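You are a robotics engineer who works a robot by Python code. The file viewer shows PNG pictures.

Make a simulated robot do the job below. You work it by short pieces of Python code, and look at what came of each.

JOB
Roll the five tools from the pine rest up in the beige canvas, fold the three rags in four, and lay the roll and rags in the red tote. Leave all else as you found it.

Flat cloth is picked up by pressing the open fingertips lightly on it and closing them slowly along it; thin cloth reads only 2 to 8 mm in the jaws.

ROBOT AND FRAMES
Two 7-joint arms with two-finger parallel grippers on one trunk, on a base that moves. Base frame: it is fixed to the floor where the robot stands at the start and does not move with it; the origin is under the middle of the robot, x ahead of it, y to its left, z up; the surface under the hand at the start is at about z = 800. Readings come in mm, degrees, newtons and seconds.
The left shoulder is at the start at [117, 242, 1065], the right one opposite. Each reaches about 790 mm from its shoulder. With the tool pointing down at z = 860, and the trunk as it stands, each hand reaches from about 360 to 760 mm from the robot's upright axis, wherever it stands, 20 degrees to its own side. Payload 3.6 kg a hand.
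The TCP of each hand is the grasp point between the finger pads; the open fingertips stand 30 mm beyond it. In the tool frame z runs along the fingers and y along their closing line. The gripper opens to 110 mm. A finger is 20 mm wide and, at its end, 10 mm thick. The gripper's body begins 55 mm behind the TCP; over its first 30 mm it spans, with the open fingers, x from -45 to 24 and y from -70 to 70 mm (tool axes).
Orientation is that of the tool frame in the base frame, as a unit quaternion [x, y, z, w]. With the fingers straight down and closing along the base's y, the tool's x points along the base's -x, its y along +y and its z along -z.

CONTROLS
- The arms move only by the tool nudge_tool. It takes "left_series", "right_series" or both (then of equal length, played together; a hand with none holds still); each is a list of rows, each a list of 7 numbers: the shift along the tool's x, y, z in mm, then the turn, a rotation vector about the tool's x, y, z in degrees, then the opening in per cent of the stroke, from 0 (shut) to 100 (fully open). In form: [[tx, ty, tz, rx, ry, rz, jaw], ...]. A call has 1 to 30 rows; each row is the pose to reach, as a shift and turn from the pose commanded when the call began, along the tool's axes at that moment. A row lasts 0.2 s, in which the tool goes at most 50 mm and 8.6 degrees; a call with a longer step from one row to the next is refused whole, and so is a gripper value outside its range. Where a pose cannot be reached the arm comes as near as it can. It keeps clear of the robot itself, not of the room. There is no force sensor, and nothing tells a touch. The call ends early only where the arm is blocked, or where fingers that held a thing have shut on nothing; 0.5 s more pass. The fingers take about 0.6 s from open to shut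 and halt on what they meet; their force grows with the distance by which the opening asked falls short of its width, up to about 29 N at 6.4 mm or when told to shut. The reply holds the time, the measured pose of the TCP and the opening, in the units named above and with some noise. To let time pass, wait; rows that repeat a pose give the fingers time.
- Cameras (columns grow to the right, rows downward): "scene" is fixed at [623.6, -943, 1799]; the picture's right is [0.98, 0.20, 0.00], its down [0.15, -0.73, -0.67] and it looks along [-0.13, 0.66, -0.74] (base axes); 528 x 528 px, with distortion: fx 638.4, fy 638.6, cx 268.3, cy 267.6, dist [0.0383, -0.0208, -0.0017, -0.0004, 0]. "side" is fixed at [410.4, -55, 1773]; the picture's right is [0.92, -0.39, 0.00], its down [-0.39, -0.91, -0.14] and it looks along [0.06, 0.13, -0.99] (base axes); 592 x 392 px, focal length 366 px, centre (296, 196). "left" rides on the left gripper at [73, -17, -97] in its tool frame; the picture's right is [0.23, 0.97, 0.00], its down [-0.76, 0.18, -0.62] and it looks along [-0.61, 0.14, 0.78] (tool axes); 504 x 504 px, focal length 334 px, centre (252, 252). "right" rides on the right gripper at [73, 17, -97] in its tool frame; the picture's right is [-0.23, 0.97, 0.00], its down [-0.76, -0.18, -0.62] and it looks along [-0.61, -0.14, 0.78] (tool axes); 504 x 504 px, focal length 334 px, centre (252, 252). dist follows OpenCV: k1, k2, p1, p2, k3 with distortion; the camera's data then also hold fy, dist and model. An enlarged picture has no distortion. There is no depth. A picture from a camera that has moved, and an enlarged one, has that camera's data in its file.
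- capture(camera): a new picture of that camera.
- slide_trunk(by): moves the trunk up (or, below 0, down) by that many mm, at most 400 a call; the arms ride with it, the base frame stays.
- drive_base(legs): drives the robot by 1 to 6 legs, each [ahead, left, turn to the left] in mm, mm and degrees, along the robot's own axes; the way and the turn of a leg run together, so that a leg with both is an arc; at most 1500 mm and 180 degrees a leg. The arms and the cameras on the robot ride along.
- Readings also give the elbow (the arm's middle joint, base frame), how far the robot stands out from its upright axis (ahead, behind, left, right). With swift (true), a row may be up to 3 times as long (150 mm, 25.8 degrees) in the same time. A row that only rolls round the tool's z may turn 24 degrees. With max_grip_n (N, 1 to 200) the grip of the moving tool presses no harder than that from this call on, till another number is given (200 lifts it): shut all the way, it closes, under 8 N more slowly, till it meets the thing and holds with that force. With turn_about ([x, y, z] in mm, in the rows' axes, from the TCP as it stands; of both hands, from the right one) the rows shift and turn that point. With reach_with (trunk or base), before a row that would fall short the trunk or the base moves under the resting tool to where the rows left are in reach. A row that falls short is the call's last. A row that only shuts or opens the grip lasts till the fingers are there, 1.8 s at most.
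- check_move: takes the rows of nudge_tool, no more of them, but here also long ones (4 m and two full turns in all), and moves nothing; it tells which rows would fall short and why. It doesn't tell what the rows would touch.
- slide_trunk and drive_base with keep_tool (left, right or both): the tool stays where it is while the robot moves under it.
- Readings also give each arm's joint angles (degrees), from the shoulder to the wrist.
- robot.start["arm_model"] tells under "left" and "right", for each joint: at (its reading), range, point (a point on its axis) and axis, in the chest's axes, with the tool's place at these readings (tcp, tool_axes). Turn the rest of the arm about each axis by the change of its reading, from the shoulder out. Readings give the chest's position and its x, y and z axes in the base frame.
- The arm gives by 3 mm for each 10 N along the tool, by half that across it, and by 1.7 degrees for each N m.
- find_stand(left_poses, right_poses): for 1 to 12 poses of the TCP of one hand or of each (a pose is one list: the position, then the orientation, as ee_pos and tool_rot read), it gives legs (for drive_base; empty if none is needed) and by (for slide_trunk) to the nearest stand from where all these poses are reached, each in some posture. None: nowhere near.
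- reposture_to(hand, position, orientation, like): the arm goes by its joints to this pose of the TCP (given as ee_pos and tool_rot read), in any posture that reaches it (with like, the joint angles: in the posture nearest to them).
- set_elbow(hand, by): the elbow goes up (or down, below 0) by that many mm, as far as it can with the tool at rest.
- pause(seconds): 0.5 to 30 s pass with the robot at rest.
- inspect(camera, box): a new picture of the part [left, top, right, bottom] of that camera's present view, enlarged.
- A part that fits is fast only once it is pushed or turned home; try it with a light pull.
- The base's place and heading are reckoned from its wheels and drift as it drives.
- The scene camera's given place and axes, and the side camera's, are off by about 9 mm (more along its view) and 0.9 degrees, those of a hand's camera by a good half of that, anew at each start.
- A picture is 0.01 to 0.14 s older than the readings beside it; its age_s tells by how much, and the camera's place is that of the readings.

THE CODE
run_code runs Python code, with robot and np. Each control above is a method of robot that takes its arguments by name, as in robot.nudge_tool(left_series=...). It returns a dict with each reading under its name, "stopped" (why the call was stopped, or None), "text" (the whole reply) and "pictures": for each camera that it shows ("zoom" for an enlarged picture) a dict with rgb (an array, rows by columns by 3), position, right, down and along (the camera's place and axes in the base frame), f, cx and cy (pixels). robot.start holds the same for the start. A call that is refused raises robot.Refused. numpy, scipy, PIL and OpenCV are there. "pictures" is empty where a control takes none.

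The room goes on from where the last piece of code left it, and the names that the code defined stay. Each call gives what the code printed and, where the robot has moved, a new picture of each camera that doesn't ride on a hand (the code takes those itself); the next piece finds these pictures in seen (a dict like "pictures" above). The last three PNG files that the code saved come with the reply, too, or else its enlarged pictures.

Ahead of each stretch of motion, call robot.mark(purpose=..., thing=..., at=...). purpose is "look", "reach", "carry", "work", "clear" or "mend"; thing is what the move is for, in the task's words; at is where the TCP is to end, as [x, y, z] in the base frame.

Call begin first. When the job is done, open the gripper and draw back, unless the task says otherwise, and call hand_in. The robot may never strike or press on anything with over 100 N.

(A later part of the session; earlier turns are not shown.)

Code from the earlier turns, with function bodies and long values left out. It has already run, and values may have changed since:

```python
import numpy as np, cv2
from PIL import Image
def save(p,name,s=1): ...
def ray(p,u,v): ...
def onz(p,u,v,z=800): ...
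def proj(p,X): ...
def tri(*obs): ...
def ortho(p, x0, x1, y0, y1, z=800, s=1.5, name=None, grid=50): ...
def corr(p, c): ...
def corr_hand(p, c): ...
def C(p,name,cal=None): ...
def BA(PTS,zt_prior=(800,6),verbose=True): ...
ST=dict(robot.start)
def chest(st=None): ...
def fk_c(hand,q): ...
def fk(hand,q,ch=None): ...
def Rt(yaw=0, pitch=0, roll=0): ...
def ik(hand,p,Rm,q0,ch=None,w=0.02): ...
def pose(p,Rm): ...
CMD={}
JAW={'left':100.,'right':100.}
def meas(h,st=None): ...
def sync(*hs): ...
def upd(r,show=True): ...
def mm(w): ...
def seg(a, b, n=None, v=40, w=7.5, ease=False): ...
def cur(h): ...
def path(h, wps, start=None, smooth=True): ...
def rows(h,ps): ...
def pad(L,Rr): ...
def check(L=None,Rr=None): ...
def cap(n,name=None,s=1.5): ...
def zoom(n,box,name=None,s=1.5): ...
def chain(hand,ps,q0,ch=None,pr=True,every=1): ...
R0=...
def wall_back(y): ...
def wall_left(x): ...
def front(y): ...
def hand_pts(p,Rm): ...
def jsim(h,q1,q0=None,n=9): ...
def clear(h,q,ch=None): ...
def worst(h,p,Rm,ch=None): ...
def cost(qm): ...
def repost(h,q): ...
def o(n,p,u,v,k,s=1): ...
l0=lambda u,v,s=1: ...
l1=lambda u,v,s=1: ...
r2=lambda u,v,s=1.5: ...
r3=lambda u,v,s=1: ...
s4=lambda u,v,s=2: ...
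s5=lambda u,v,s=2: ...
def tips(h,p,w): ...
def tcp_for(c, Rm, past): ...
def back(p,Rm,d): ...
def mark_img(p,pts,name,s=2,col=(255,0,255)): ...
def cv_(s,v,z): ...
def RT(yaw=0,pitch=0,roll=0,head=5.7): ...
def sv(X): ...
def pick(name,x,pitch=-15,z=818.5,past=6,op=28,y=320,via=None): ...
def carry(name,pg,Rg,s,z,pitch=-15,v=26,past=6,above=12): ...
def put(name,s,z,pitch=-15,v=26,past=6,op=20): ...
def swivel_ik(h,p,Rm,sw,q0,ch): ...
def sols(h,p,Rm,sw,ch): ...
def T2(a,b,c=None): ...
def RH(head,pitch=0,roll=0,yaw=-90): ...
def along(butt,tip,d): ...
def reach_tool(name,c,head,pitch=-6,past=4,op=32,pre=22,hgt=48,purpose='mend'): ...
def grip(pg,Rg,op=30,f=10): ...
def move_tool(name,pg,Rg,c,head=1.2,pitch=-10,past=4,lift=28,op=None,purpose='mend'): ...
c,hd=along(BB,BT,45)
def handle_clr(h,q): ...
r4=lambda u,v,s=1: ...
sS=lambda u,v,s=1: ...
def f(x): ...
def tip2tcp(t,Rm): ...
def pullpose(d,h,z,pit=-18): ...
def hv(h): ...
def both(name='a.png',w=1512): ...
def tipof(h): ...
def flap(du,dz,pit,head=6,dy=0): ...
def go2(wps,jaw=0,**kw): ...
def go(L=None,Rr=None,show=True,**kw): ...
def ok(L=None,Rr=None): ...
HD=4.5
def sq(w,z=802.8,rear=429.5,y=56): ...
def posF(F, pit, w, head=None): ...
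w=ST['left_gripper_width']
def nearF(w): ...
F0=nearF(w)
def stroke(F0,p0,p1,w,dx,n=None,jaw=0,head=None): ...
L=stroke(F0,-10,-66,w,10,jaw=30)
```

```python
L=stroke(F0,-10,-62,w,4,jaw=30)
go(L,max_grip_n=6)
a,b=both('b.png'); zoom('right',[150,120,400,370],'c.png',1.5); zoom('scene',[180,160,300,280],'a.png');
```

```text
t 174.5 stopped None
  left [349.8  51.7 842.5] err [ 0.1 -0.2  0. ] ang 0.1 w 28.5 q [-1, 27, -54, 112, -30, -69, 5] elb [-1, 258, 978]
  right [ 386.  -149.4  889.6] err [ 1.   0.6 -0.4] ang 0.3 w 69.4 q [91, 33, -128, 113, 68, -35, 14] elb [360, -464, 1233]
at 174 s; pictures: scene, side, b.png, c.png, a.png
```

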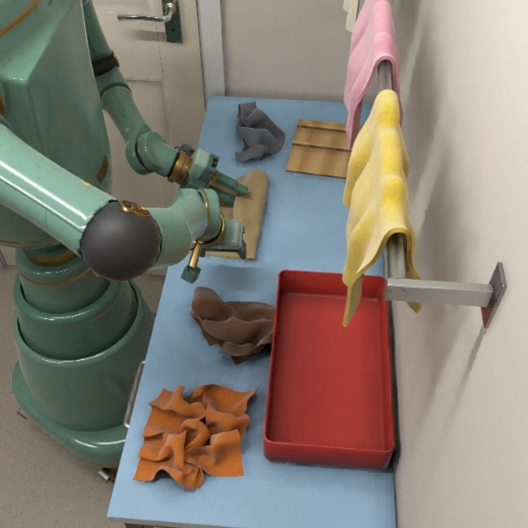

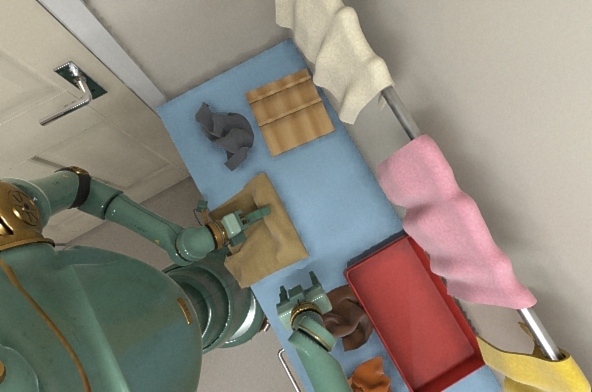

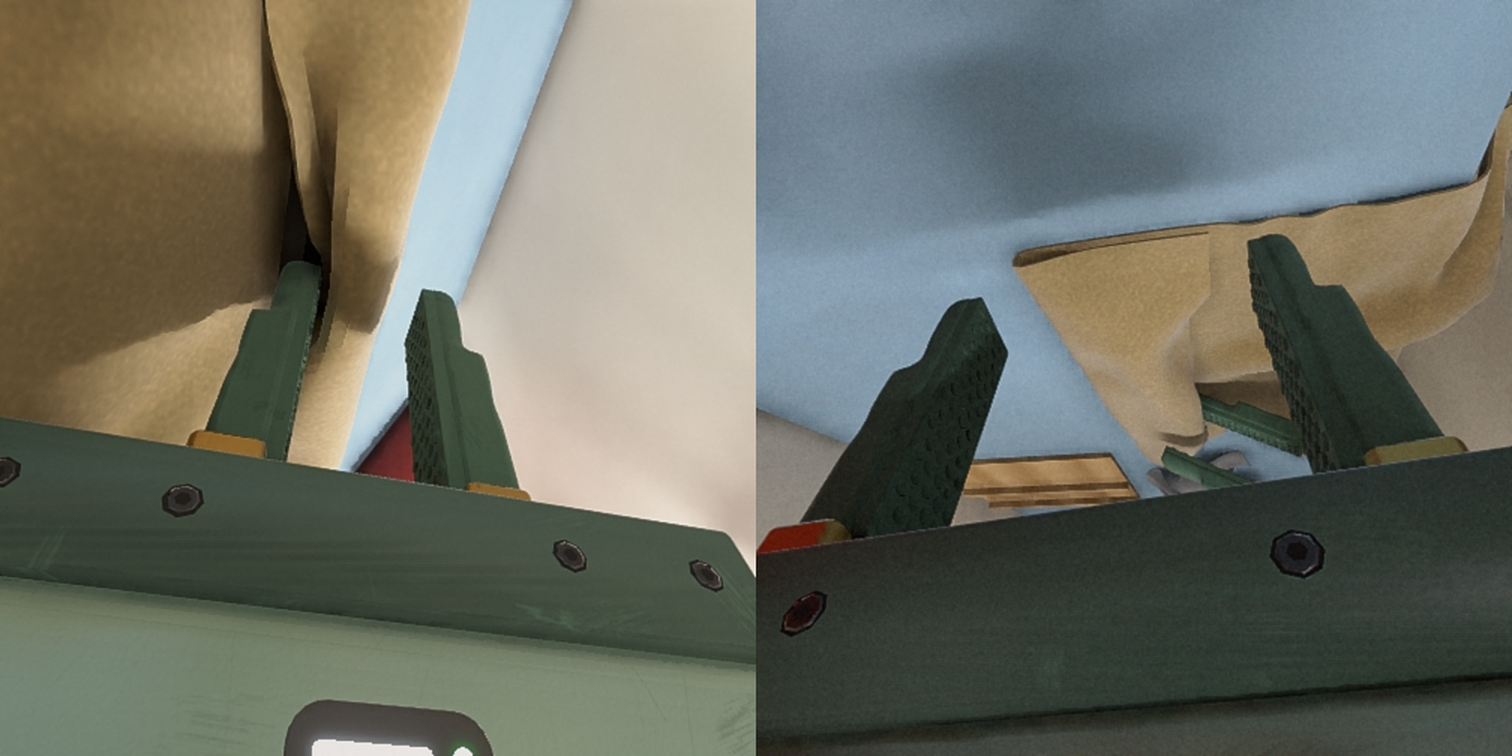

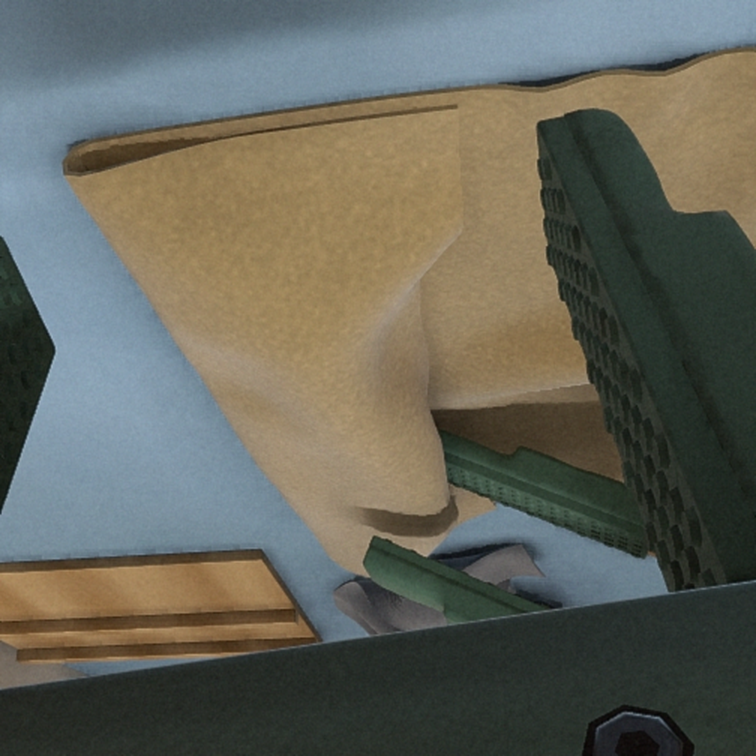

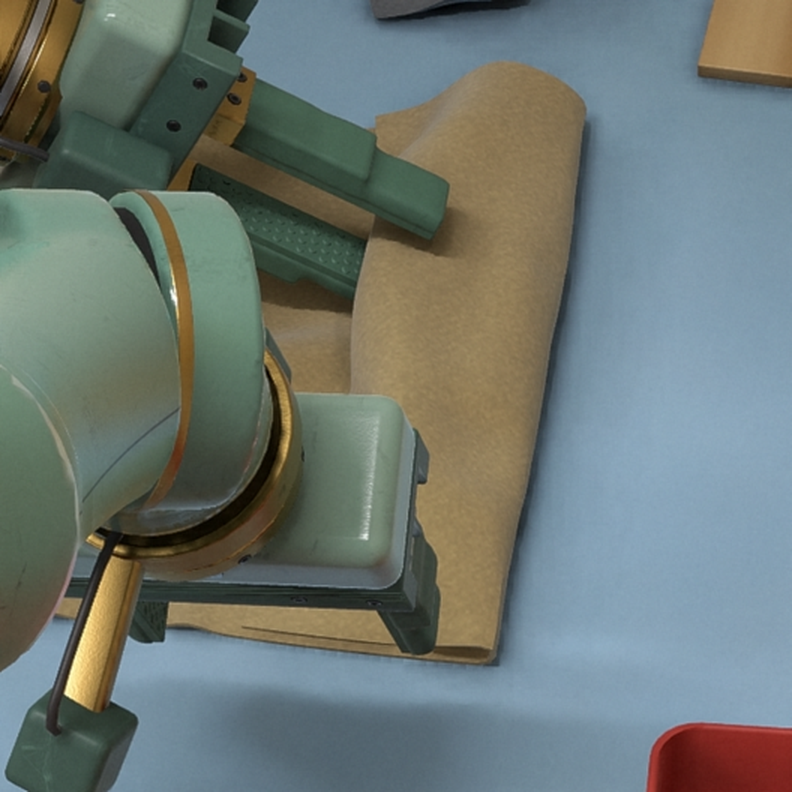

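```python
p,Rm=CMD['left']
robot.mark(purpose='work',thing='canvas with the tools',at=[470,58,835])
RS=RH(HD,-2)
L=path('left',[(back(p,Rm,16)+[0,0,2],Rm,40,1),([345,53,872],RH(HD,-42),70,3),([387,55,872],RS,88,5)])
ok(L); go(L)
a,b=both('b.png'); ortho(C(a,'left'),310,470,-60,160,z=812,s=4,grid=20,name='a.png'); zoom('right',[150,120,400,370],'c.png',1.5);
```

```text
check: every row is in reach
t 176.8 stopped None
  left [387.5  55.  872. ] err [0.5 0.  0. ] ang 0.3 w 87.7 q [16, -6, -17, 103, 58, -149, -14] elb [113, 110, 968]
  right [ 386.1 -149.6  889.5] err [ 1.1  0.4 -0.5] ang 0.3 w 69.4 q [91, 33, -128, 113, 68, -35, 14] elb [360, -464, 1233]
at 177 s; pictures: scene, side, b.png, a.png, c.png
```

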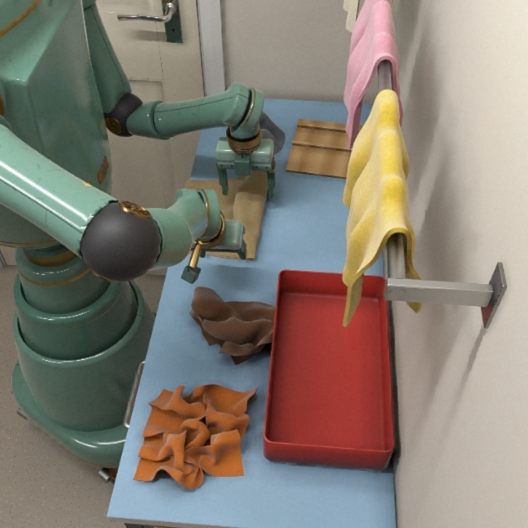

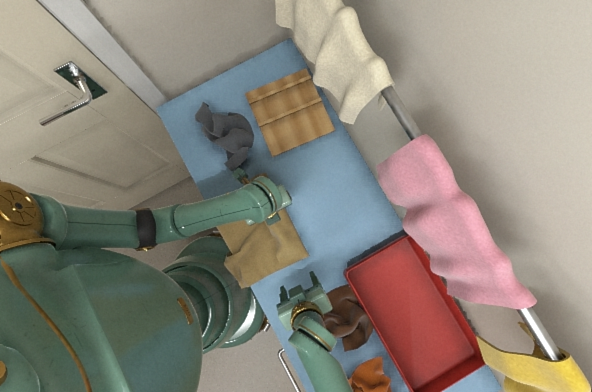

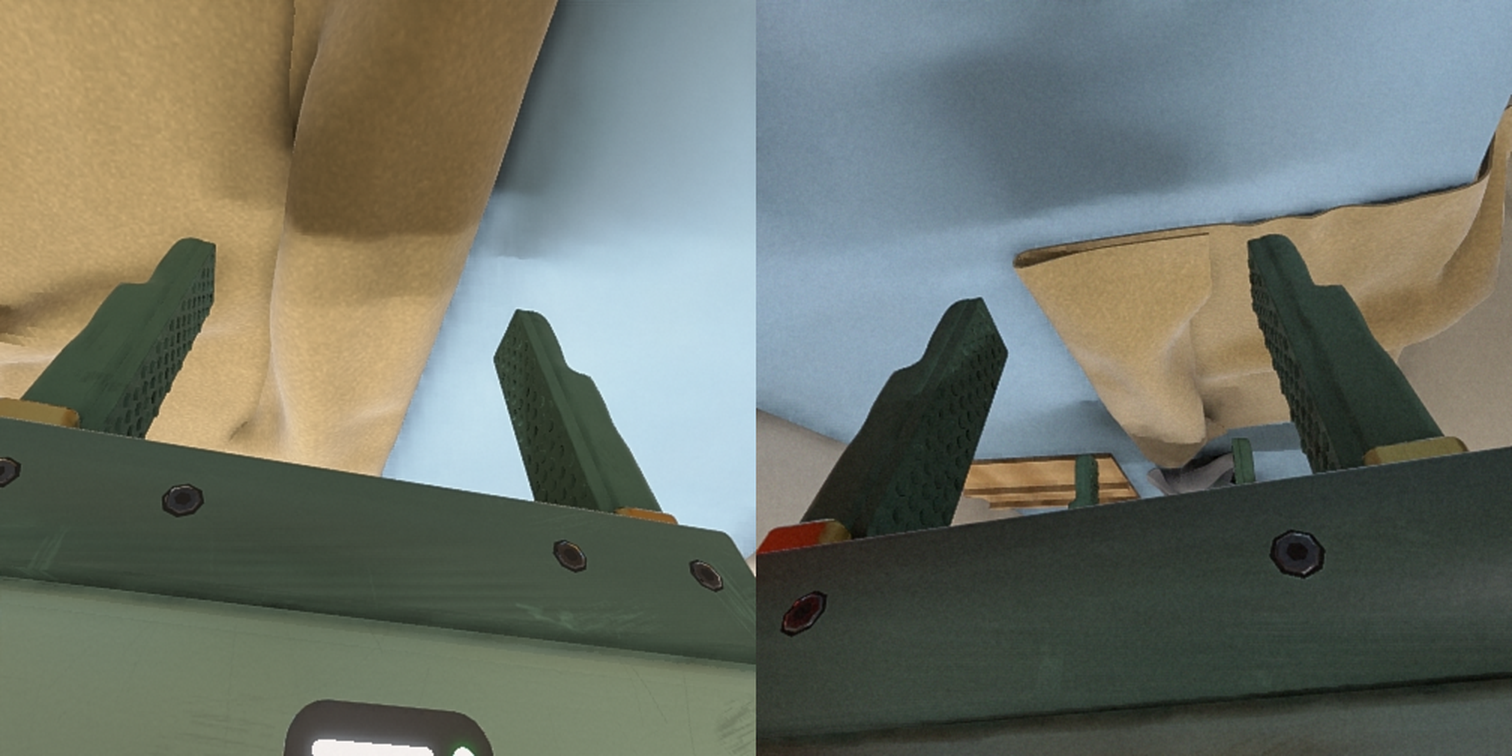

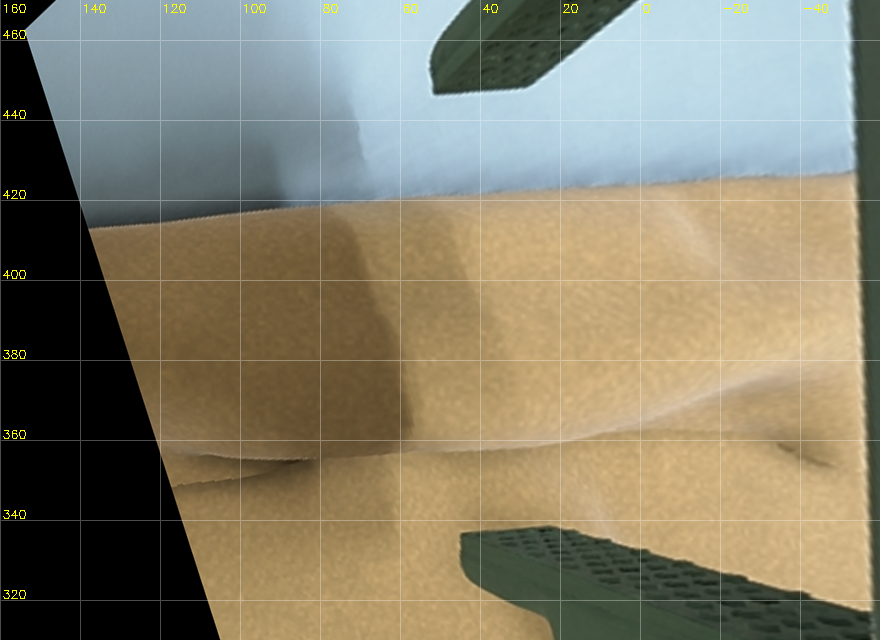

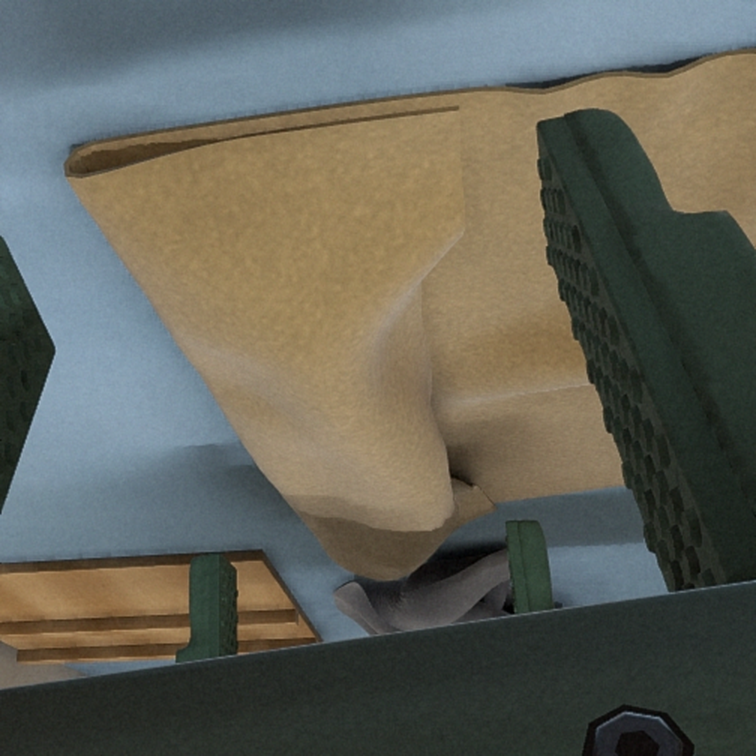

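```python
RS=RH(HD,0); pc=tip2tcp([390,56,802.0],RS)
go(path('left',[(pc+[0,0,16],RS,80,1),(pc,RS,76,2)],smooth=False),show=False)
go(path('left',[(pc,RS,44,6),(pc,RS,44,2)],smooth=False),max_grip_n=4)
zoom('right',[150,120,400,370],'c.png',1.3)
L=path('left',[(pc+[2,0,1.5],RS,44,1),(pc+hv(8)*88+[0,0,1.5],RH(HD,0),44,8)],smooth=False); ok(L)
go(L)
a,b=both('b.png'); ZD=zoom('side',[205,150,345,290],'a.png',1.6);
```

```text
t 185.6 stopped None
  left [389.9  56.1 831.4] err [-0.1  0.1 -0.6] ang 0.3 w 44.2 q [17, -1, -21, 95, 55, -136, -18] elb [117, 135, 968]
  right [ 386.1 -149.5  889.5] err [ 1.1  0.5 -0.5] ang 0.3 w 69.4 q [91, 33, -128, 113, 68, -35, 14] elb [360, -464, 1233]
check: every row is in reach
t 187.8 stopped None
  left [477.6  68.8 833.5] err [0.5 0.6 0. ] ang 0.4 w 44.2 q [34, -1, -22, 72, 53, -123, -27] elb [199, 143, 1007]
  right [ 386.2 -149.5  889.5] err [ 1.2  0.5 -0.5] ang 0.3 w 69.4 q [91, 33, -128, 113, 68, -35, 14] elb [360, -464, 1233]
at 188 s; pictures: scene, side, c.png, b.png, a.png
```

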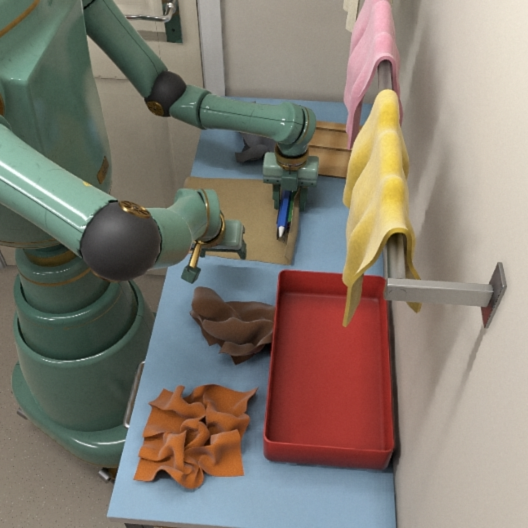

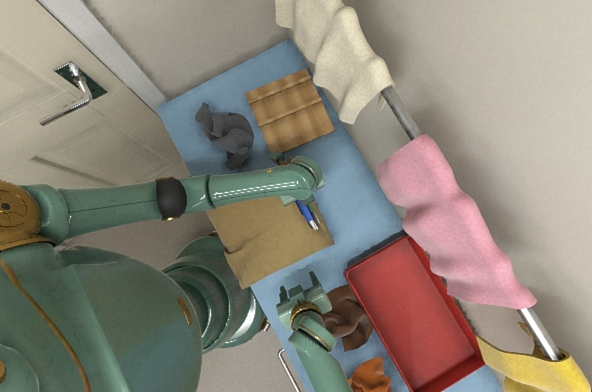

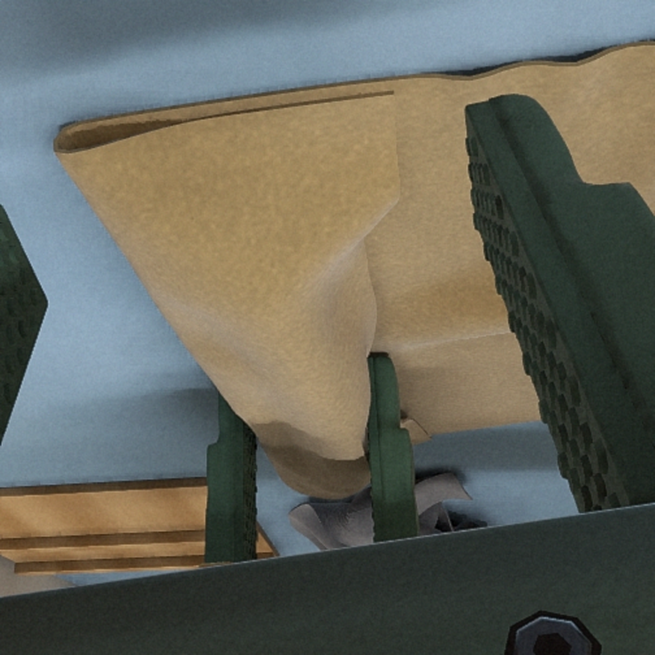

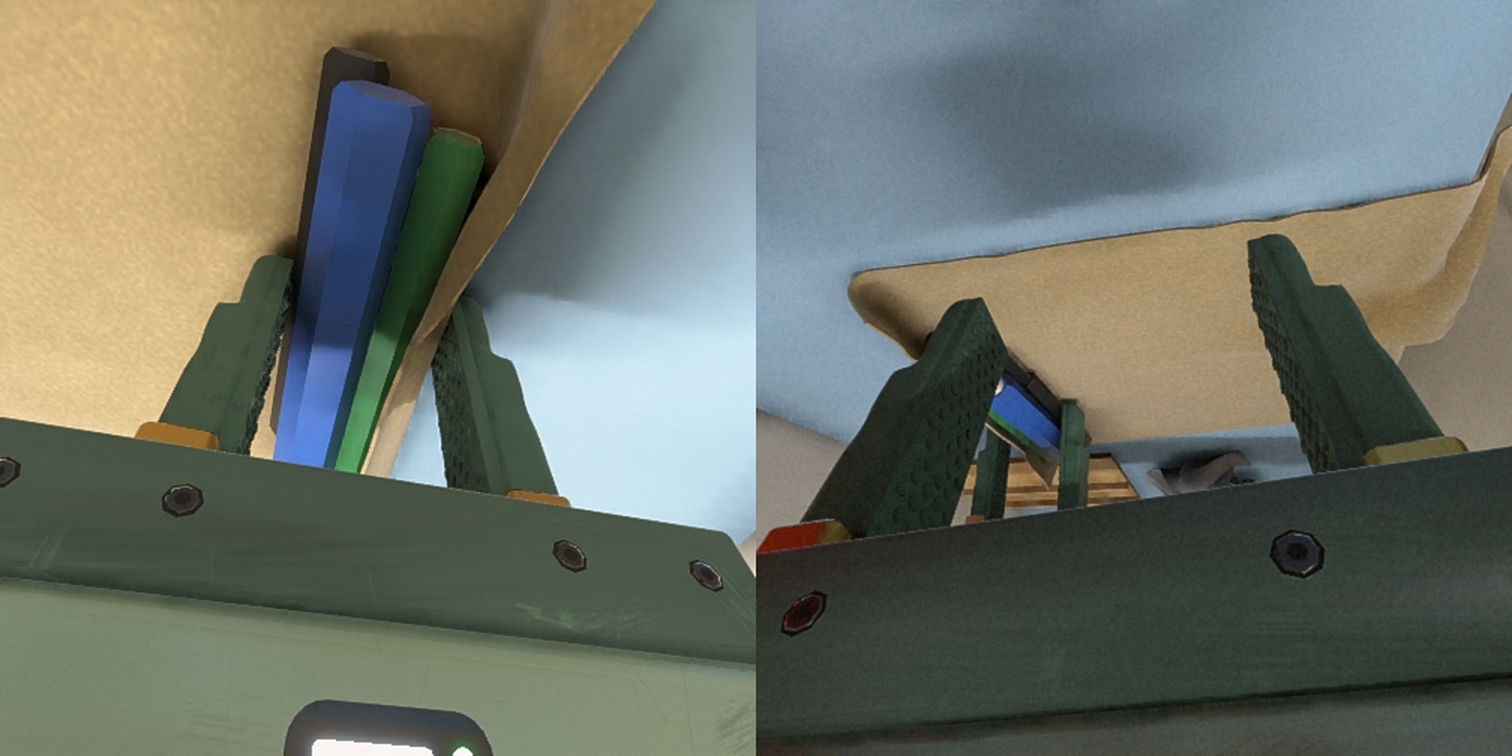

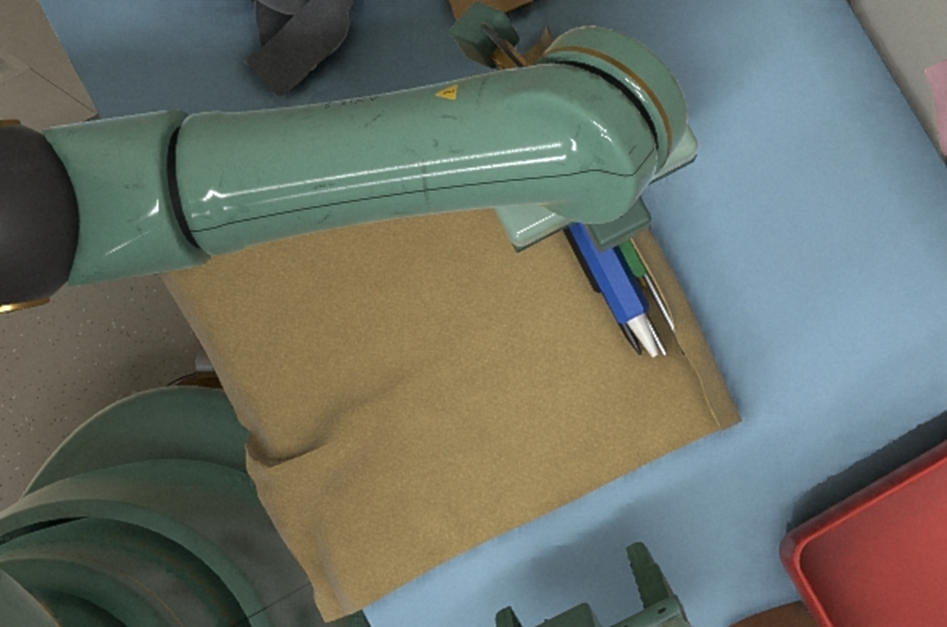

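```python
p,Rm=CMD['left']
robot.mark(purpose='mend',thing='far edge of the beige canvas',at=[500,120,860])
r=robot.set_elbow(hand='right',by=-150); upd(r)
L=path('left',[(p,Rm,52,2),(p+[0,0,48],Rm,52,2),([490,122,888],RH(6,-10,-4),40,3)],smooth=False)
Rr=path('right',[([420,-110,895],RH(6,-8,15,90),50,3),([495,-28,892],RH(6,-10,7,90),40,4)])
ok(L,Rr); go(L,Rr)
a,b=both('b.png'); ZD=zoom('side',[205,150,345,290],'a.png',1.6); ZS=zoom('scene',[230,160,330,280],'c.png',1.6)
```

```text
t 190.2 stopped None
  left [477.3  69.  833.5] err [0.2 0.8 0. ] ang 0.3 w 44.2 q [34, -1, -22, 72, 53, -123, -27] elb [198, 143, 1006]
  right [ 386.2 -149.7  889. ] err [ 1.2  0.3 -1. ] ang 0.3 w 69.4 q [48, 40, -74, 113, 77, -74, -1] elb [273, -502, 1086]
check: every row is in reach
t 192.1 stopped None
  left [489.6 122.9 888.2] err [-0.4  0.9  0.2] ang 0.2 w 39.0 q [30, 5, -16, 88, 57, -125, -29] elb [180, 178, 997]
  right [495.5 -26.9 892.1] err [0.5 1.1 0.1] ang 0.2 w 41.6 q [64, 6, -79, 72, 79, -91, 2] elb [344, -315, 1109]
at 192 s; pictures: scene, side, b.png, a.png, c.png
```

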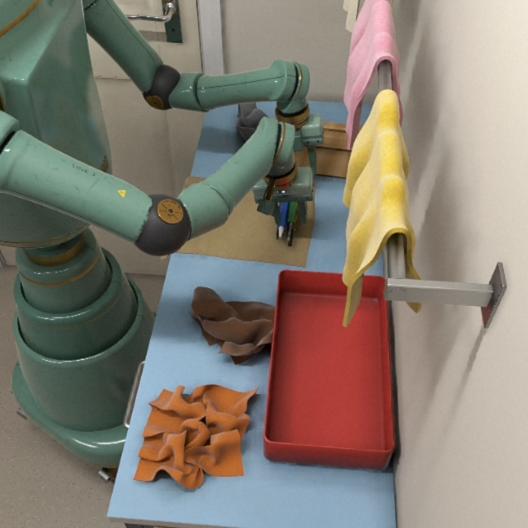

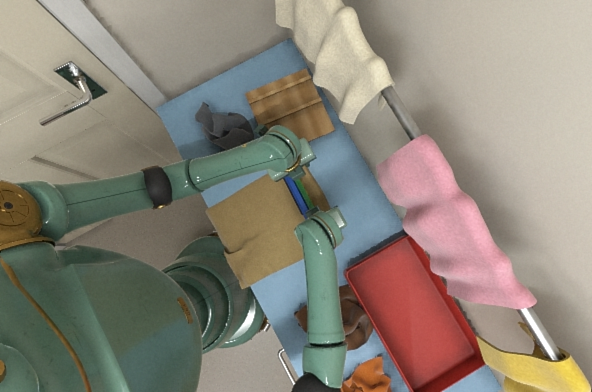

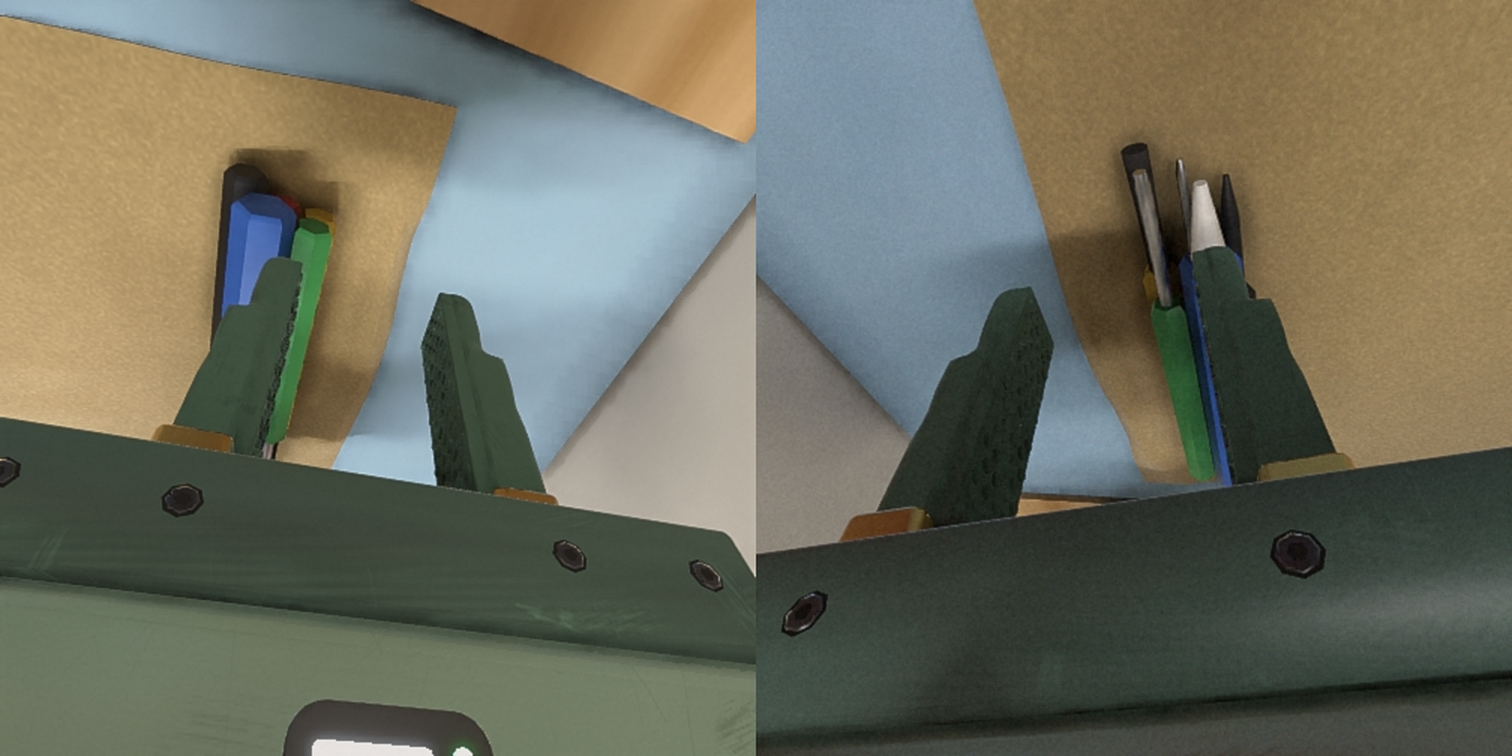

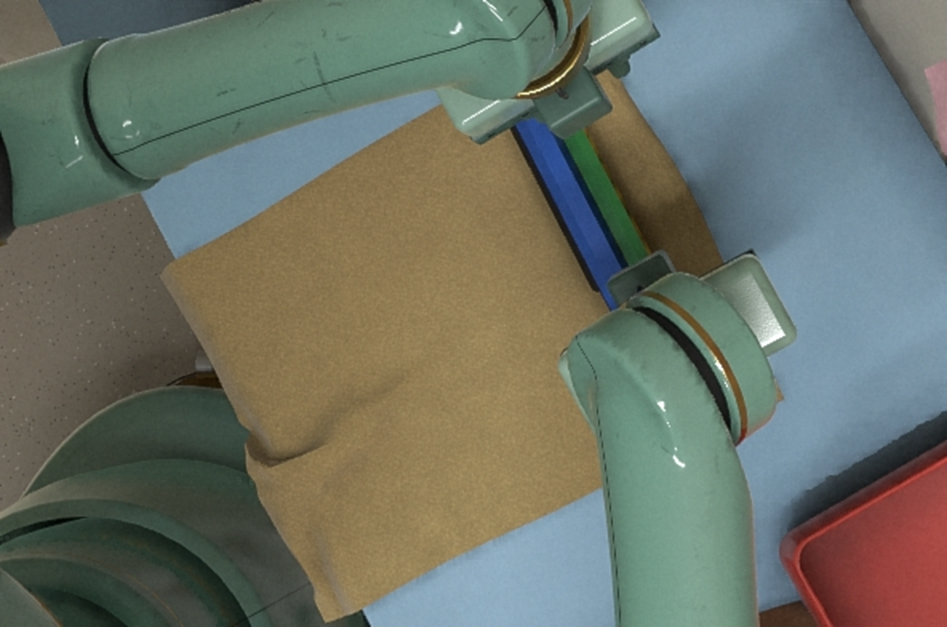

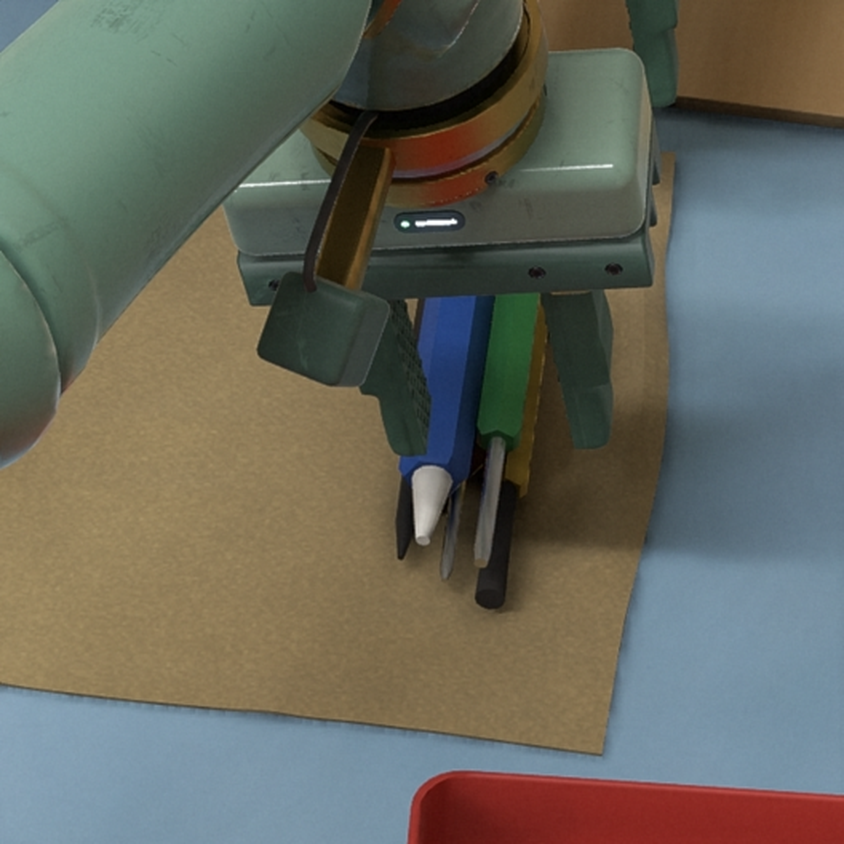

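```python
LC13,RC8=a,b
A=ortho(C(a,'left'),420,580,20,200,z=803,s=3.5,grid=20); B=ortho(C(b,'right'),420,580,-120,60,z=804,s=3.5,grid=20)
Image.fromarray(np.hstack([A,B])).save('a.png')
ortho(C(ZD,'side'),180,580,-140,200,z=805,s=2.2,grid=20,name='b.png');
```

```text
at 192 s; pictures: a.png, b.png
```

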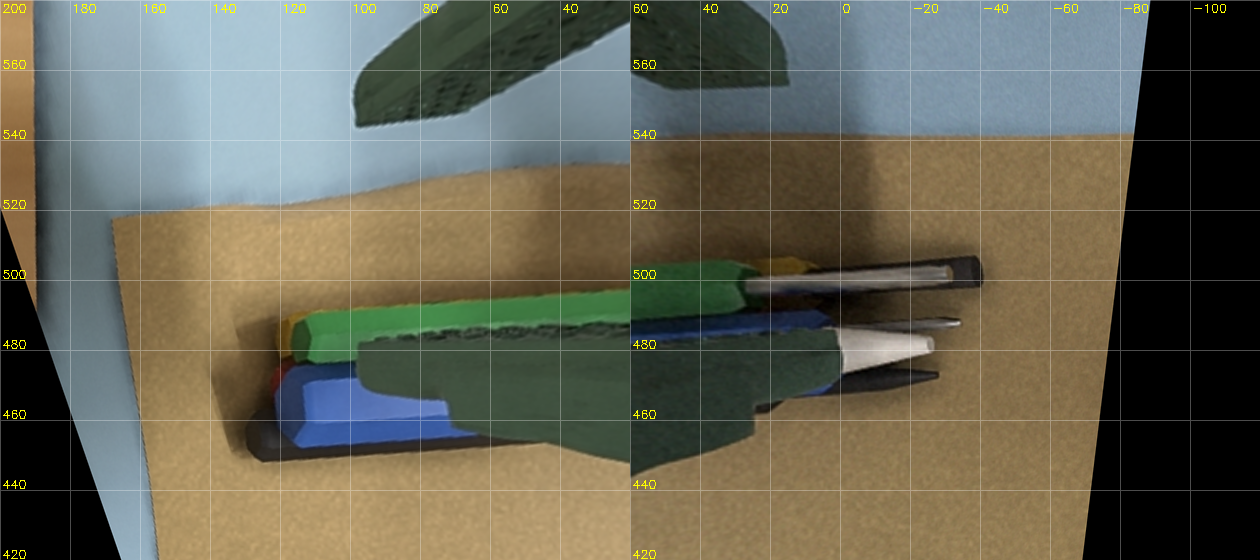

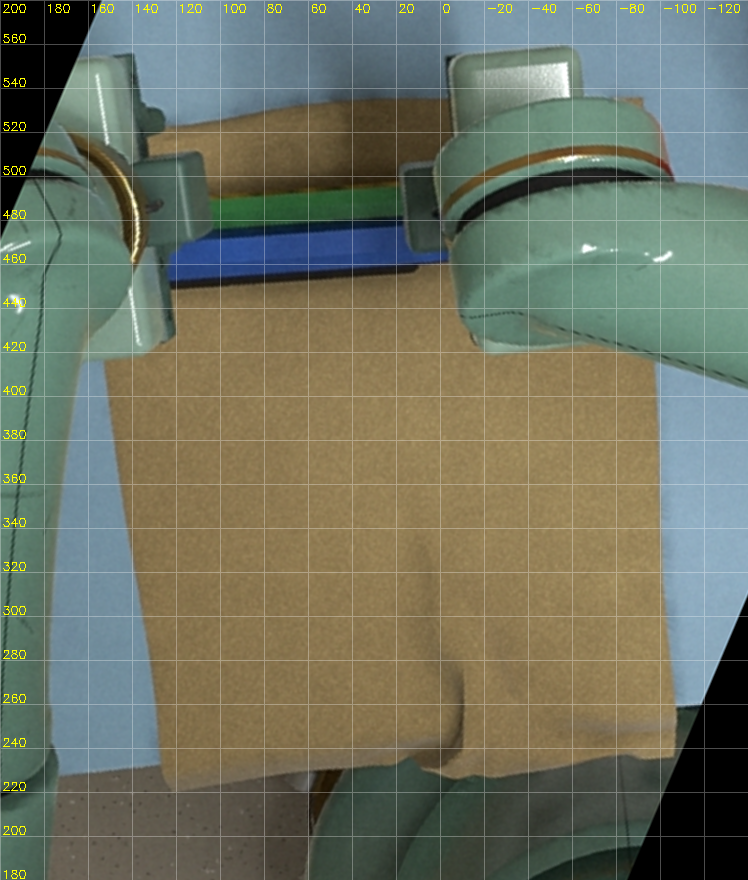

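```python
print(ST.keys())
print(CMD, JAW)
p=cap('side','side.png',2)
p2=cap('scene','scene.png',2)
both('both.png')
```

```text
dict_keys(['stopped', 'text', 't', 'left_ee_pos', 'left_tool_rot', 'left_gripper_width', 'left_joint angles', 'left_elbow', 'right_ee_pos', 'right_tool_rot', 'right_gripper_width', 'right_joint angles', 'right_elbow', 'trunk travel left (down, up)', 'robot x, y, heading', 'stands out', 'chest position', 'chest axes', 'pictures', 'arm_model', "left joints allow a turn about the tool's z of", 'stopped in row 9 (left hand)', "right joints allow a turn about the tool's z of", 'right hand out of reach, approached as far as the arm can', 'stopped in row 1 (left hand)'])
{'left': (array([490., 122., 888.]), Rotation.from_matrix(array([[-0.1,  1. ,  0.2],
                            [ 1. ,  0.1, -0.1],
                            [-0.1,  0.2, -1. ]]))), 'right': (array([495., -28., 892.]), Rotation.from_matrix(array([[ 0.1, -1. ,  0.2],
                            [-1. , -0.1,  0.1],
                            [-0.1, -0.2, -1. ]])))} {'left': 36.36363636363637, 'right': 36.36363636363637}
at 192 s; pictures: side.png, scene.png, both.png
```

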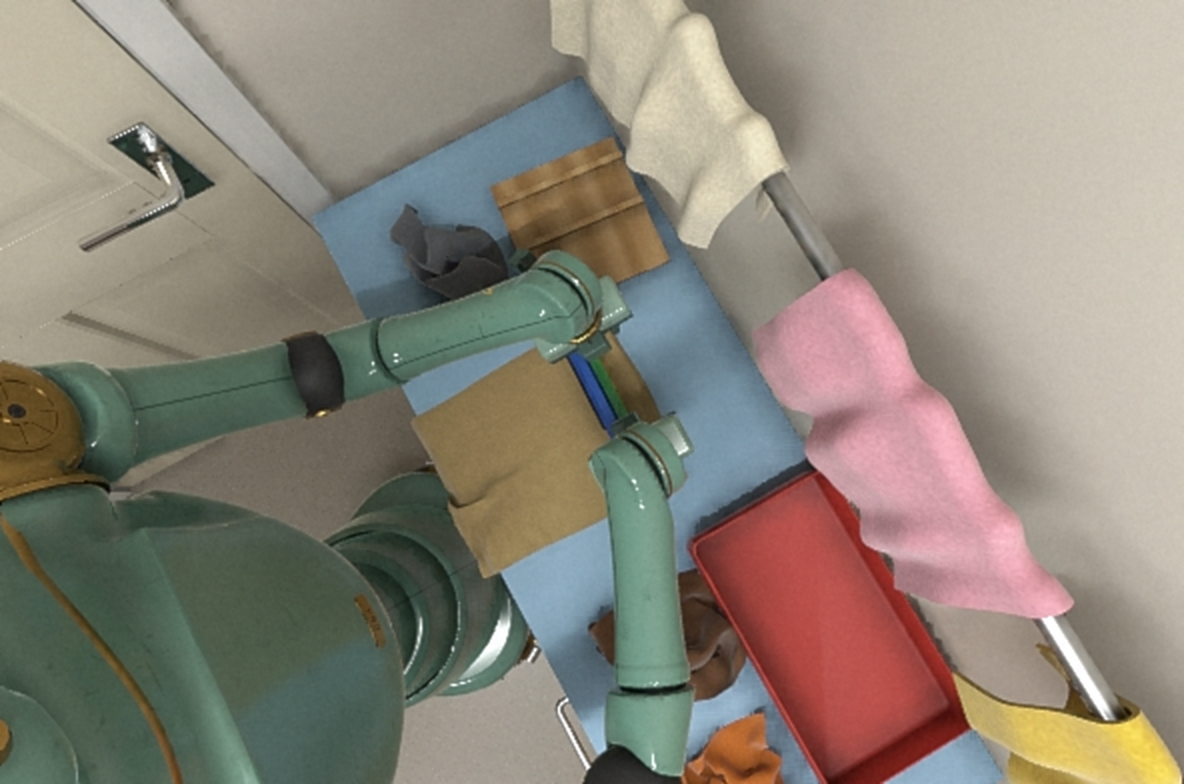

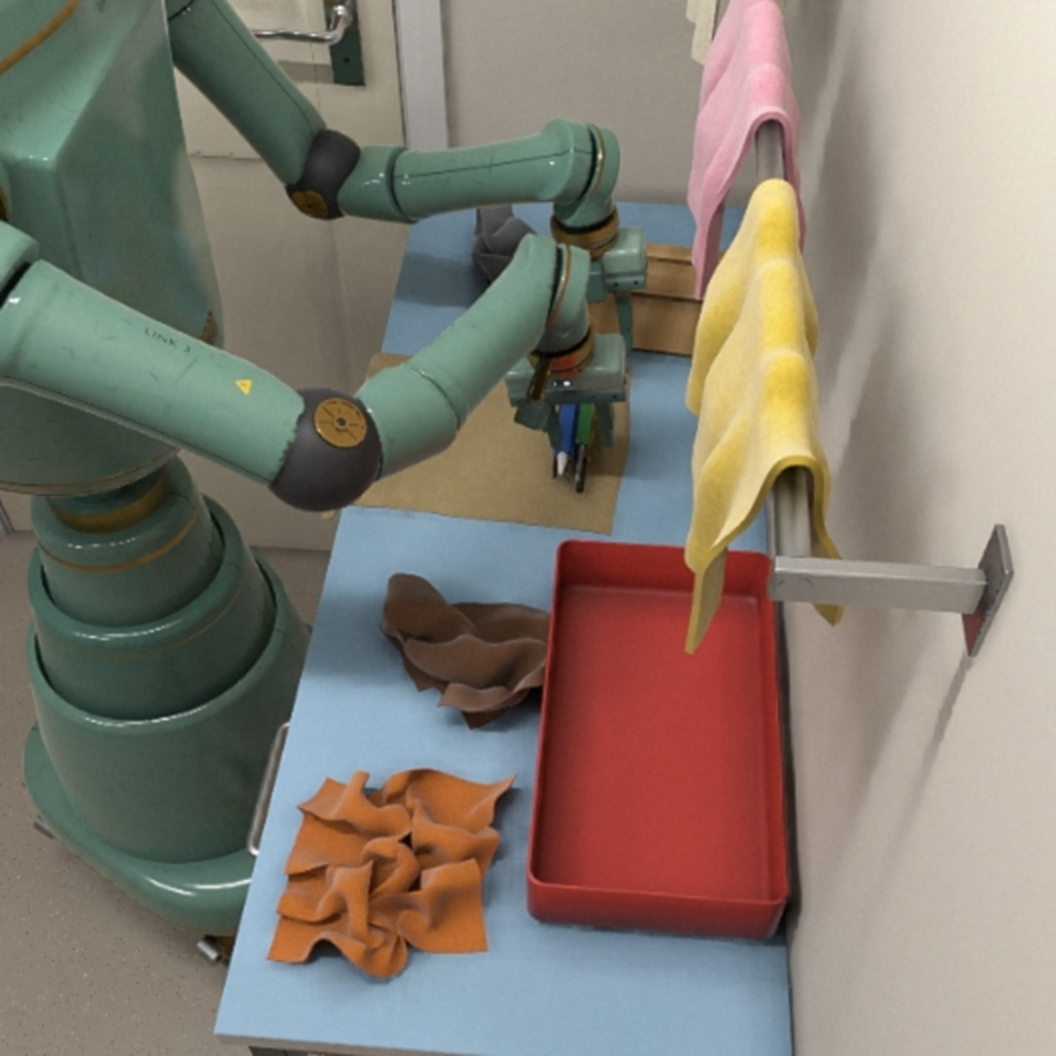

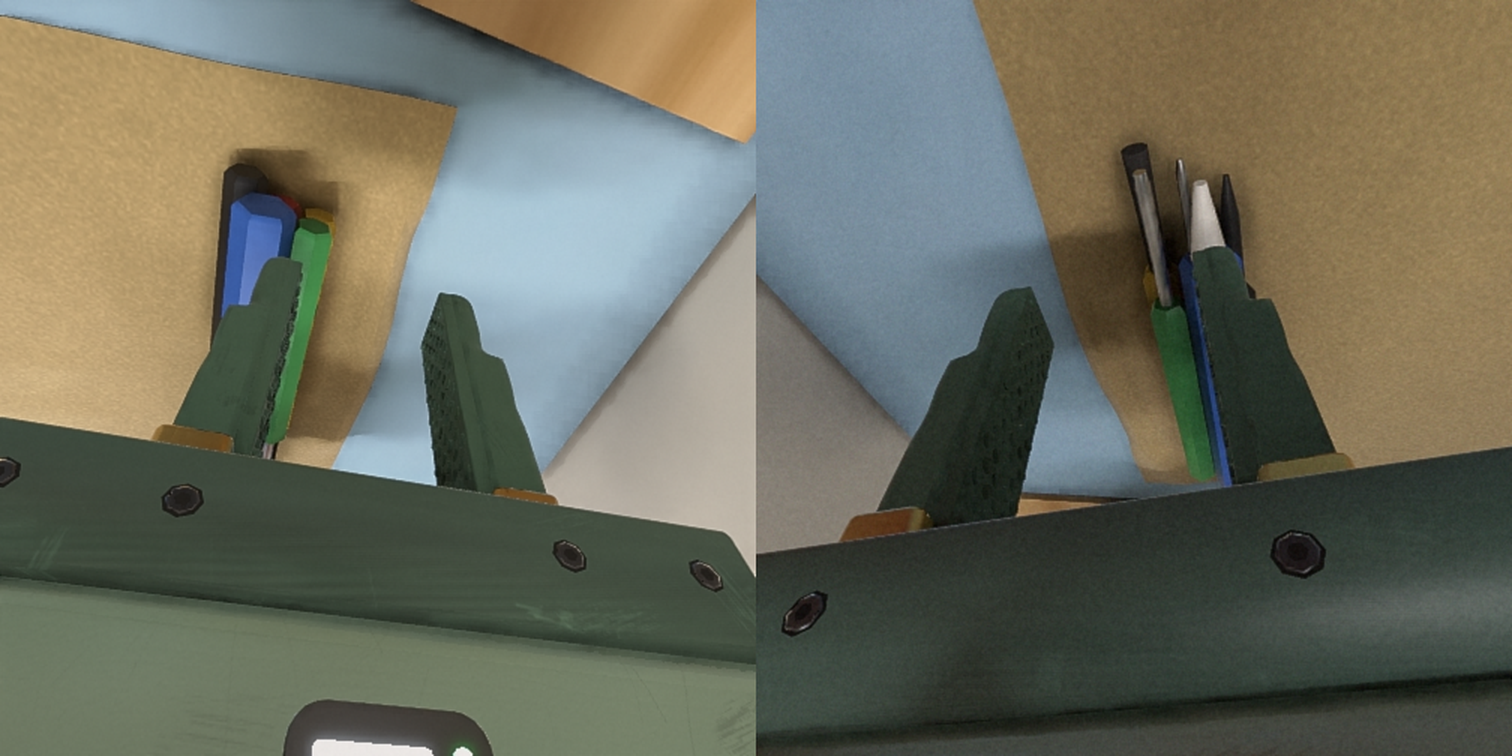

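```python
a=cap('left');b=cap('right');s=zoom('side',[200,140,360,300])
A=C(a,'left');B=C(b,'right');S=C(s,'side')
i1=ortho(A,420,560,-60,180,z=806,s=4,grid=10)
i2=ortho(B,420,560,-60,180,z=806,s=4,grid=10)
Image.fromarray(np.vstack([i1,i2])).save('a.png')
ortho(S,180,580,-160,220,z=800,s=2.5,name='b.png')
```

```text
at 192 s; pictures: a.png, b.png
```

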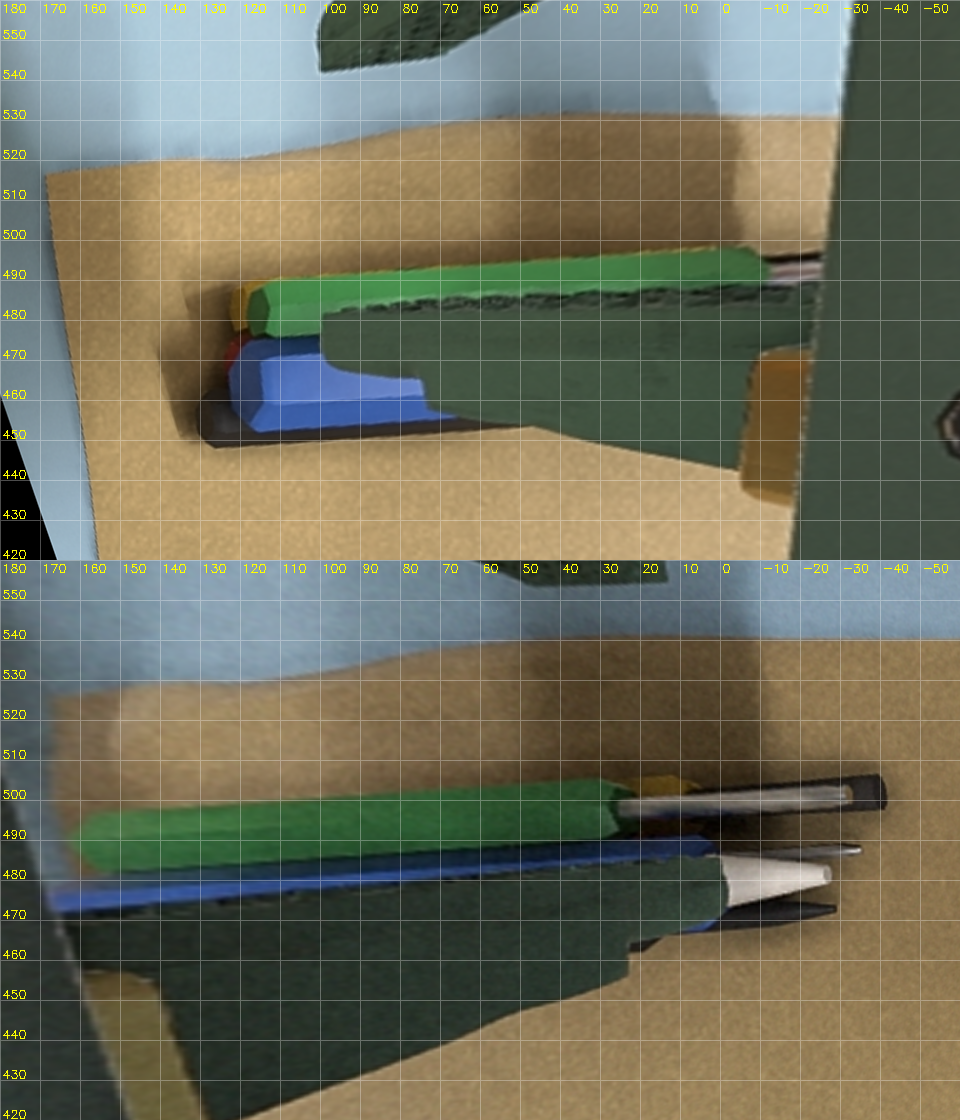

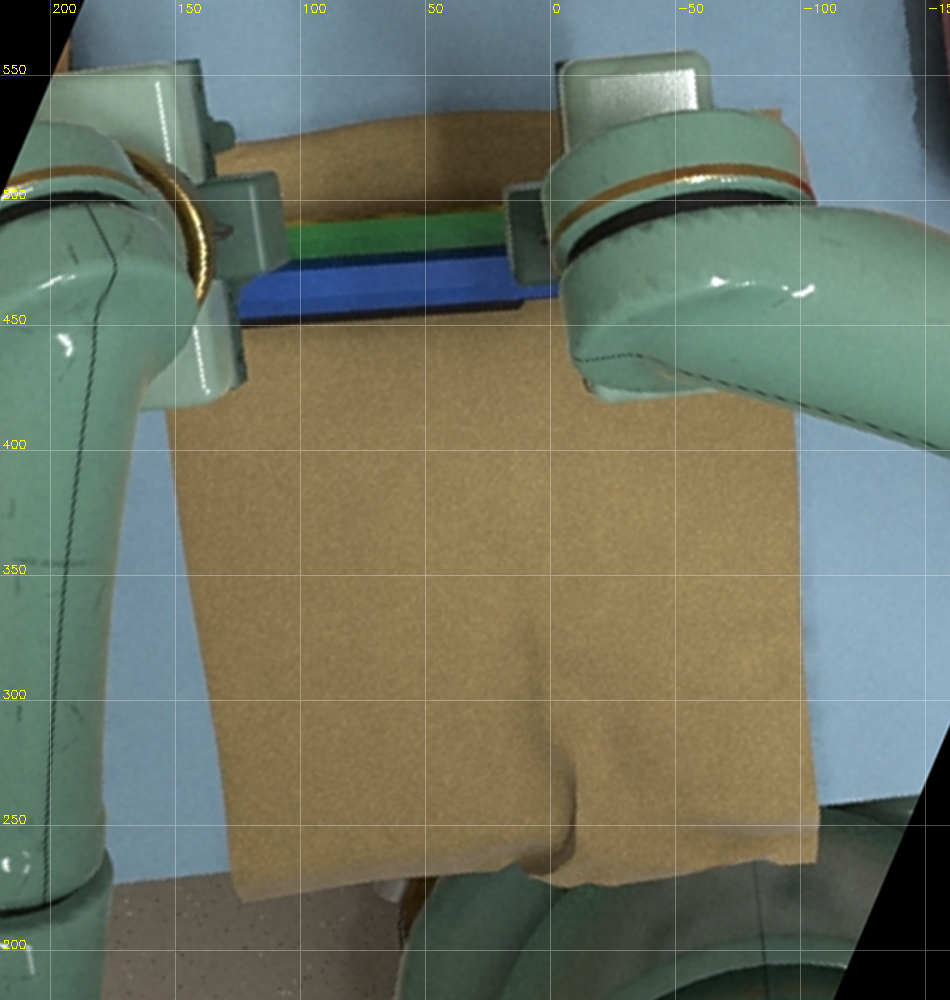

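```python
Rl=RH(4.5,0,0)
c=np.array([473.5,66,0])
L=path('left',[((474,70,878),Rl,57,3),((473.5,66,852),Rl,57,2),((473.5,66,833.8),Rl,57,3)])
Rr=path('right',[((515,-50,885),RH(3,-10,8,90),25,4)])
ok(L,Rr)
robot.mark(purpose='reach',thing='five tools',at=[473.5,66,834])
go(L,Rr,max_grip_n=2)
a,b=both()
s=zoom('scene',[240,150,340,280],'b.png',1.5)
```

```text
check: every row is in reach
t 194.1 stopped None
  left [473.8  65.7 833.1] err [ 0.3 -0.3 -0.7] ang 0.1 w 57.0 q [33, -1, -23, 74, 53, -124, -26] elb [195, 143, 1004]
  right [516.  -48.9 885.6] err [1.  1.1 0.6] ang 0.4 w 25.6 q [63, 8, -78, 70, 79, -88, 0] elb [344, -328, 1108]
at 194 s; pictures: scene, side, a.png, b.png
```

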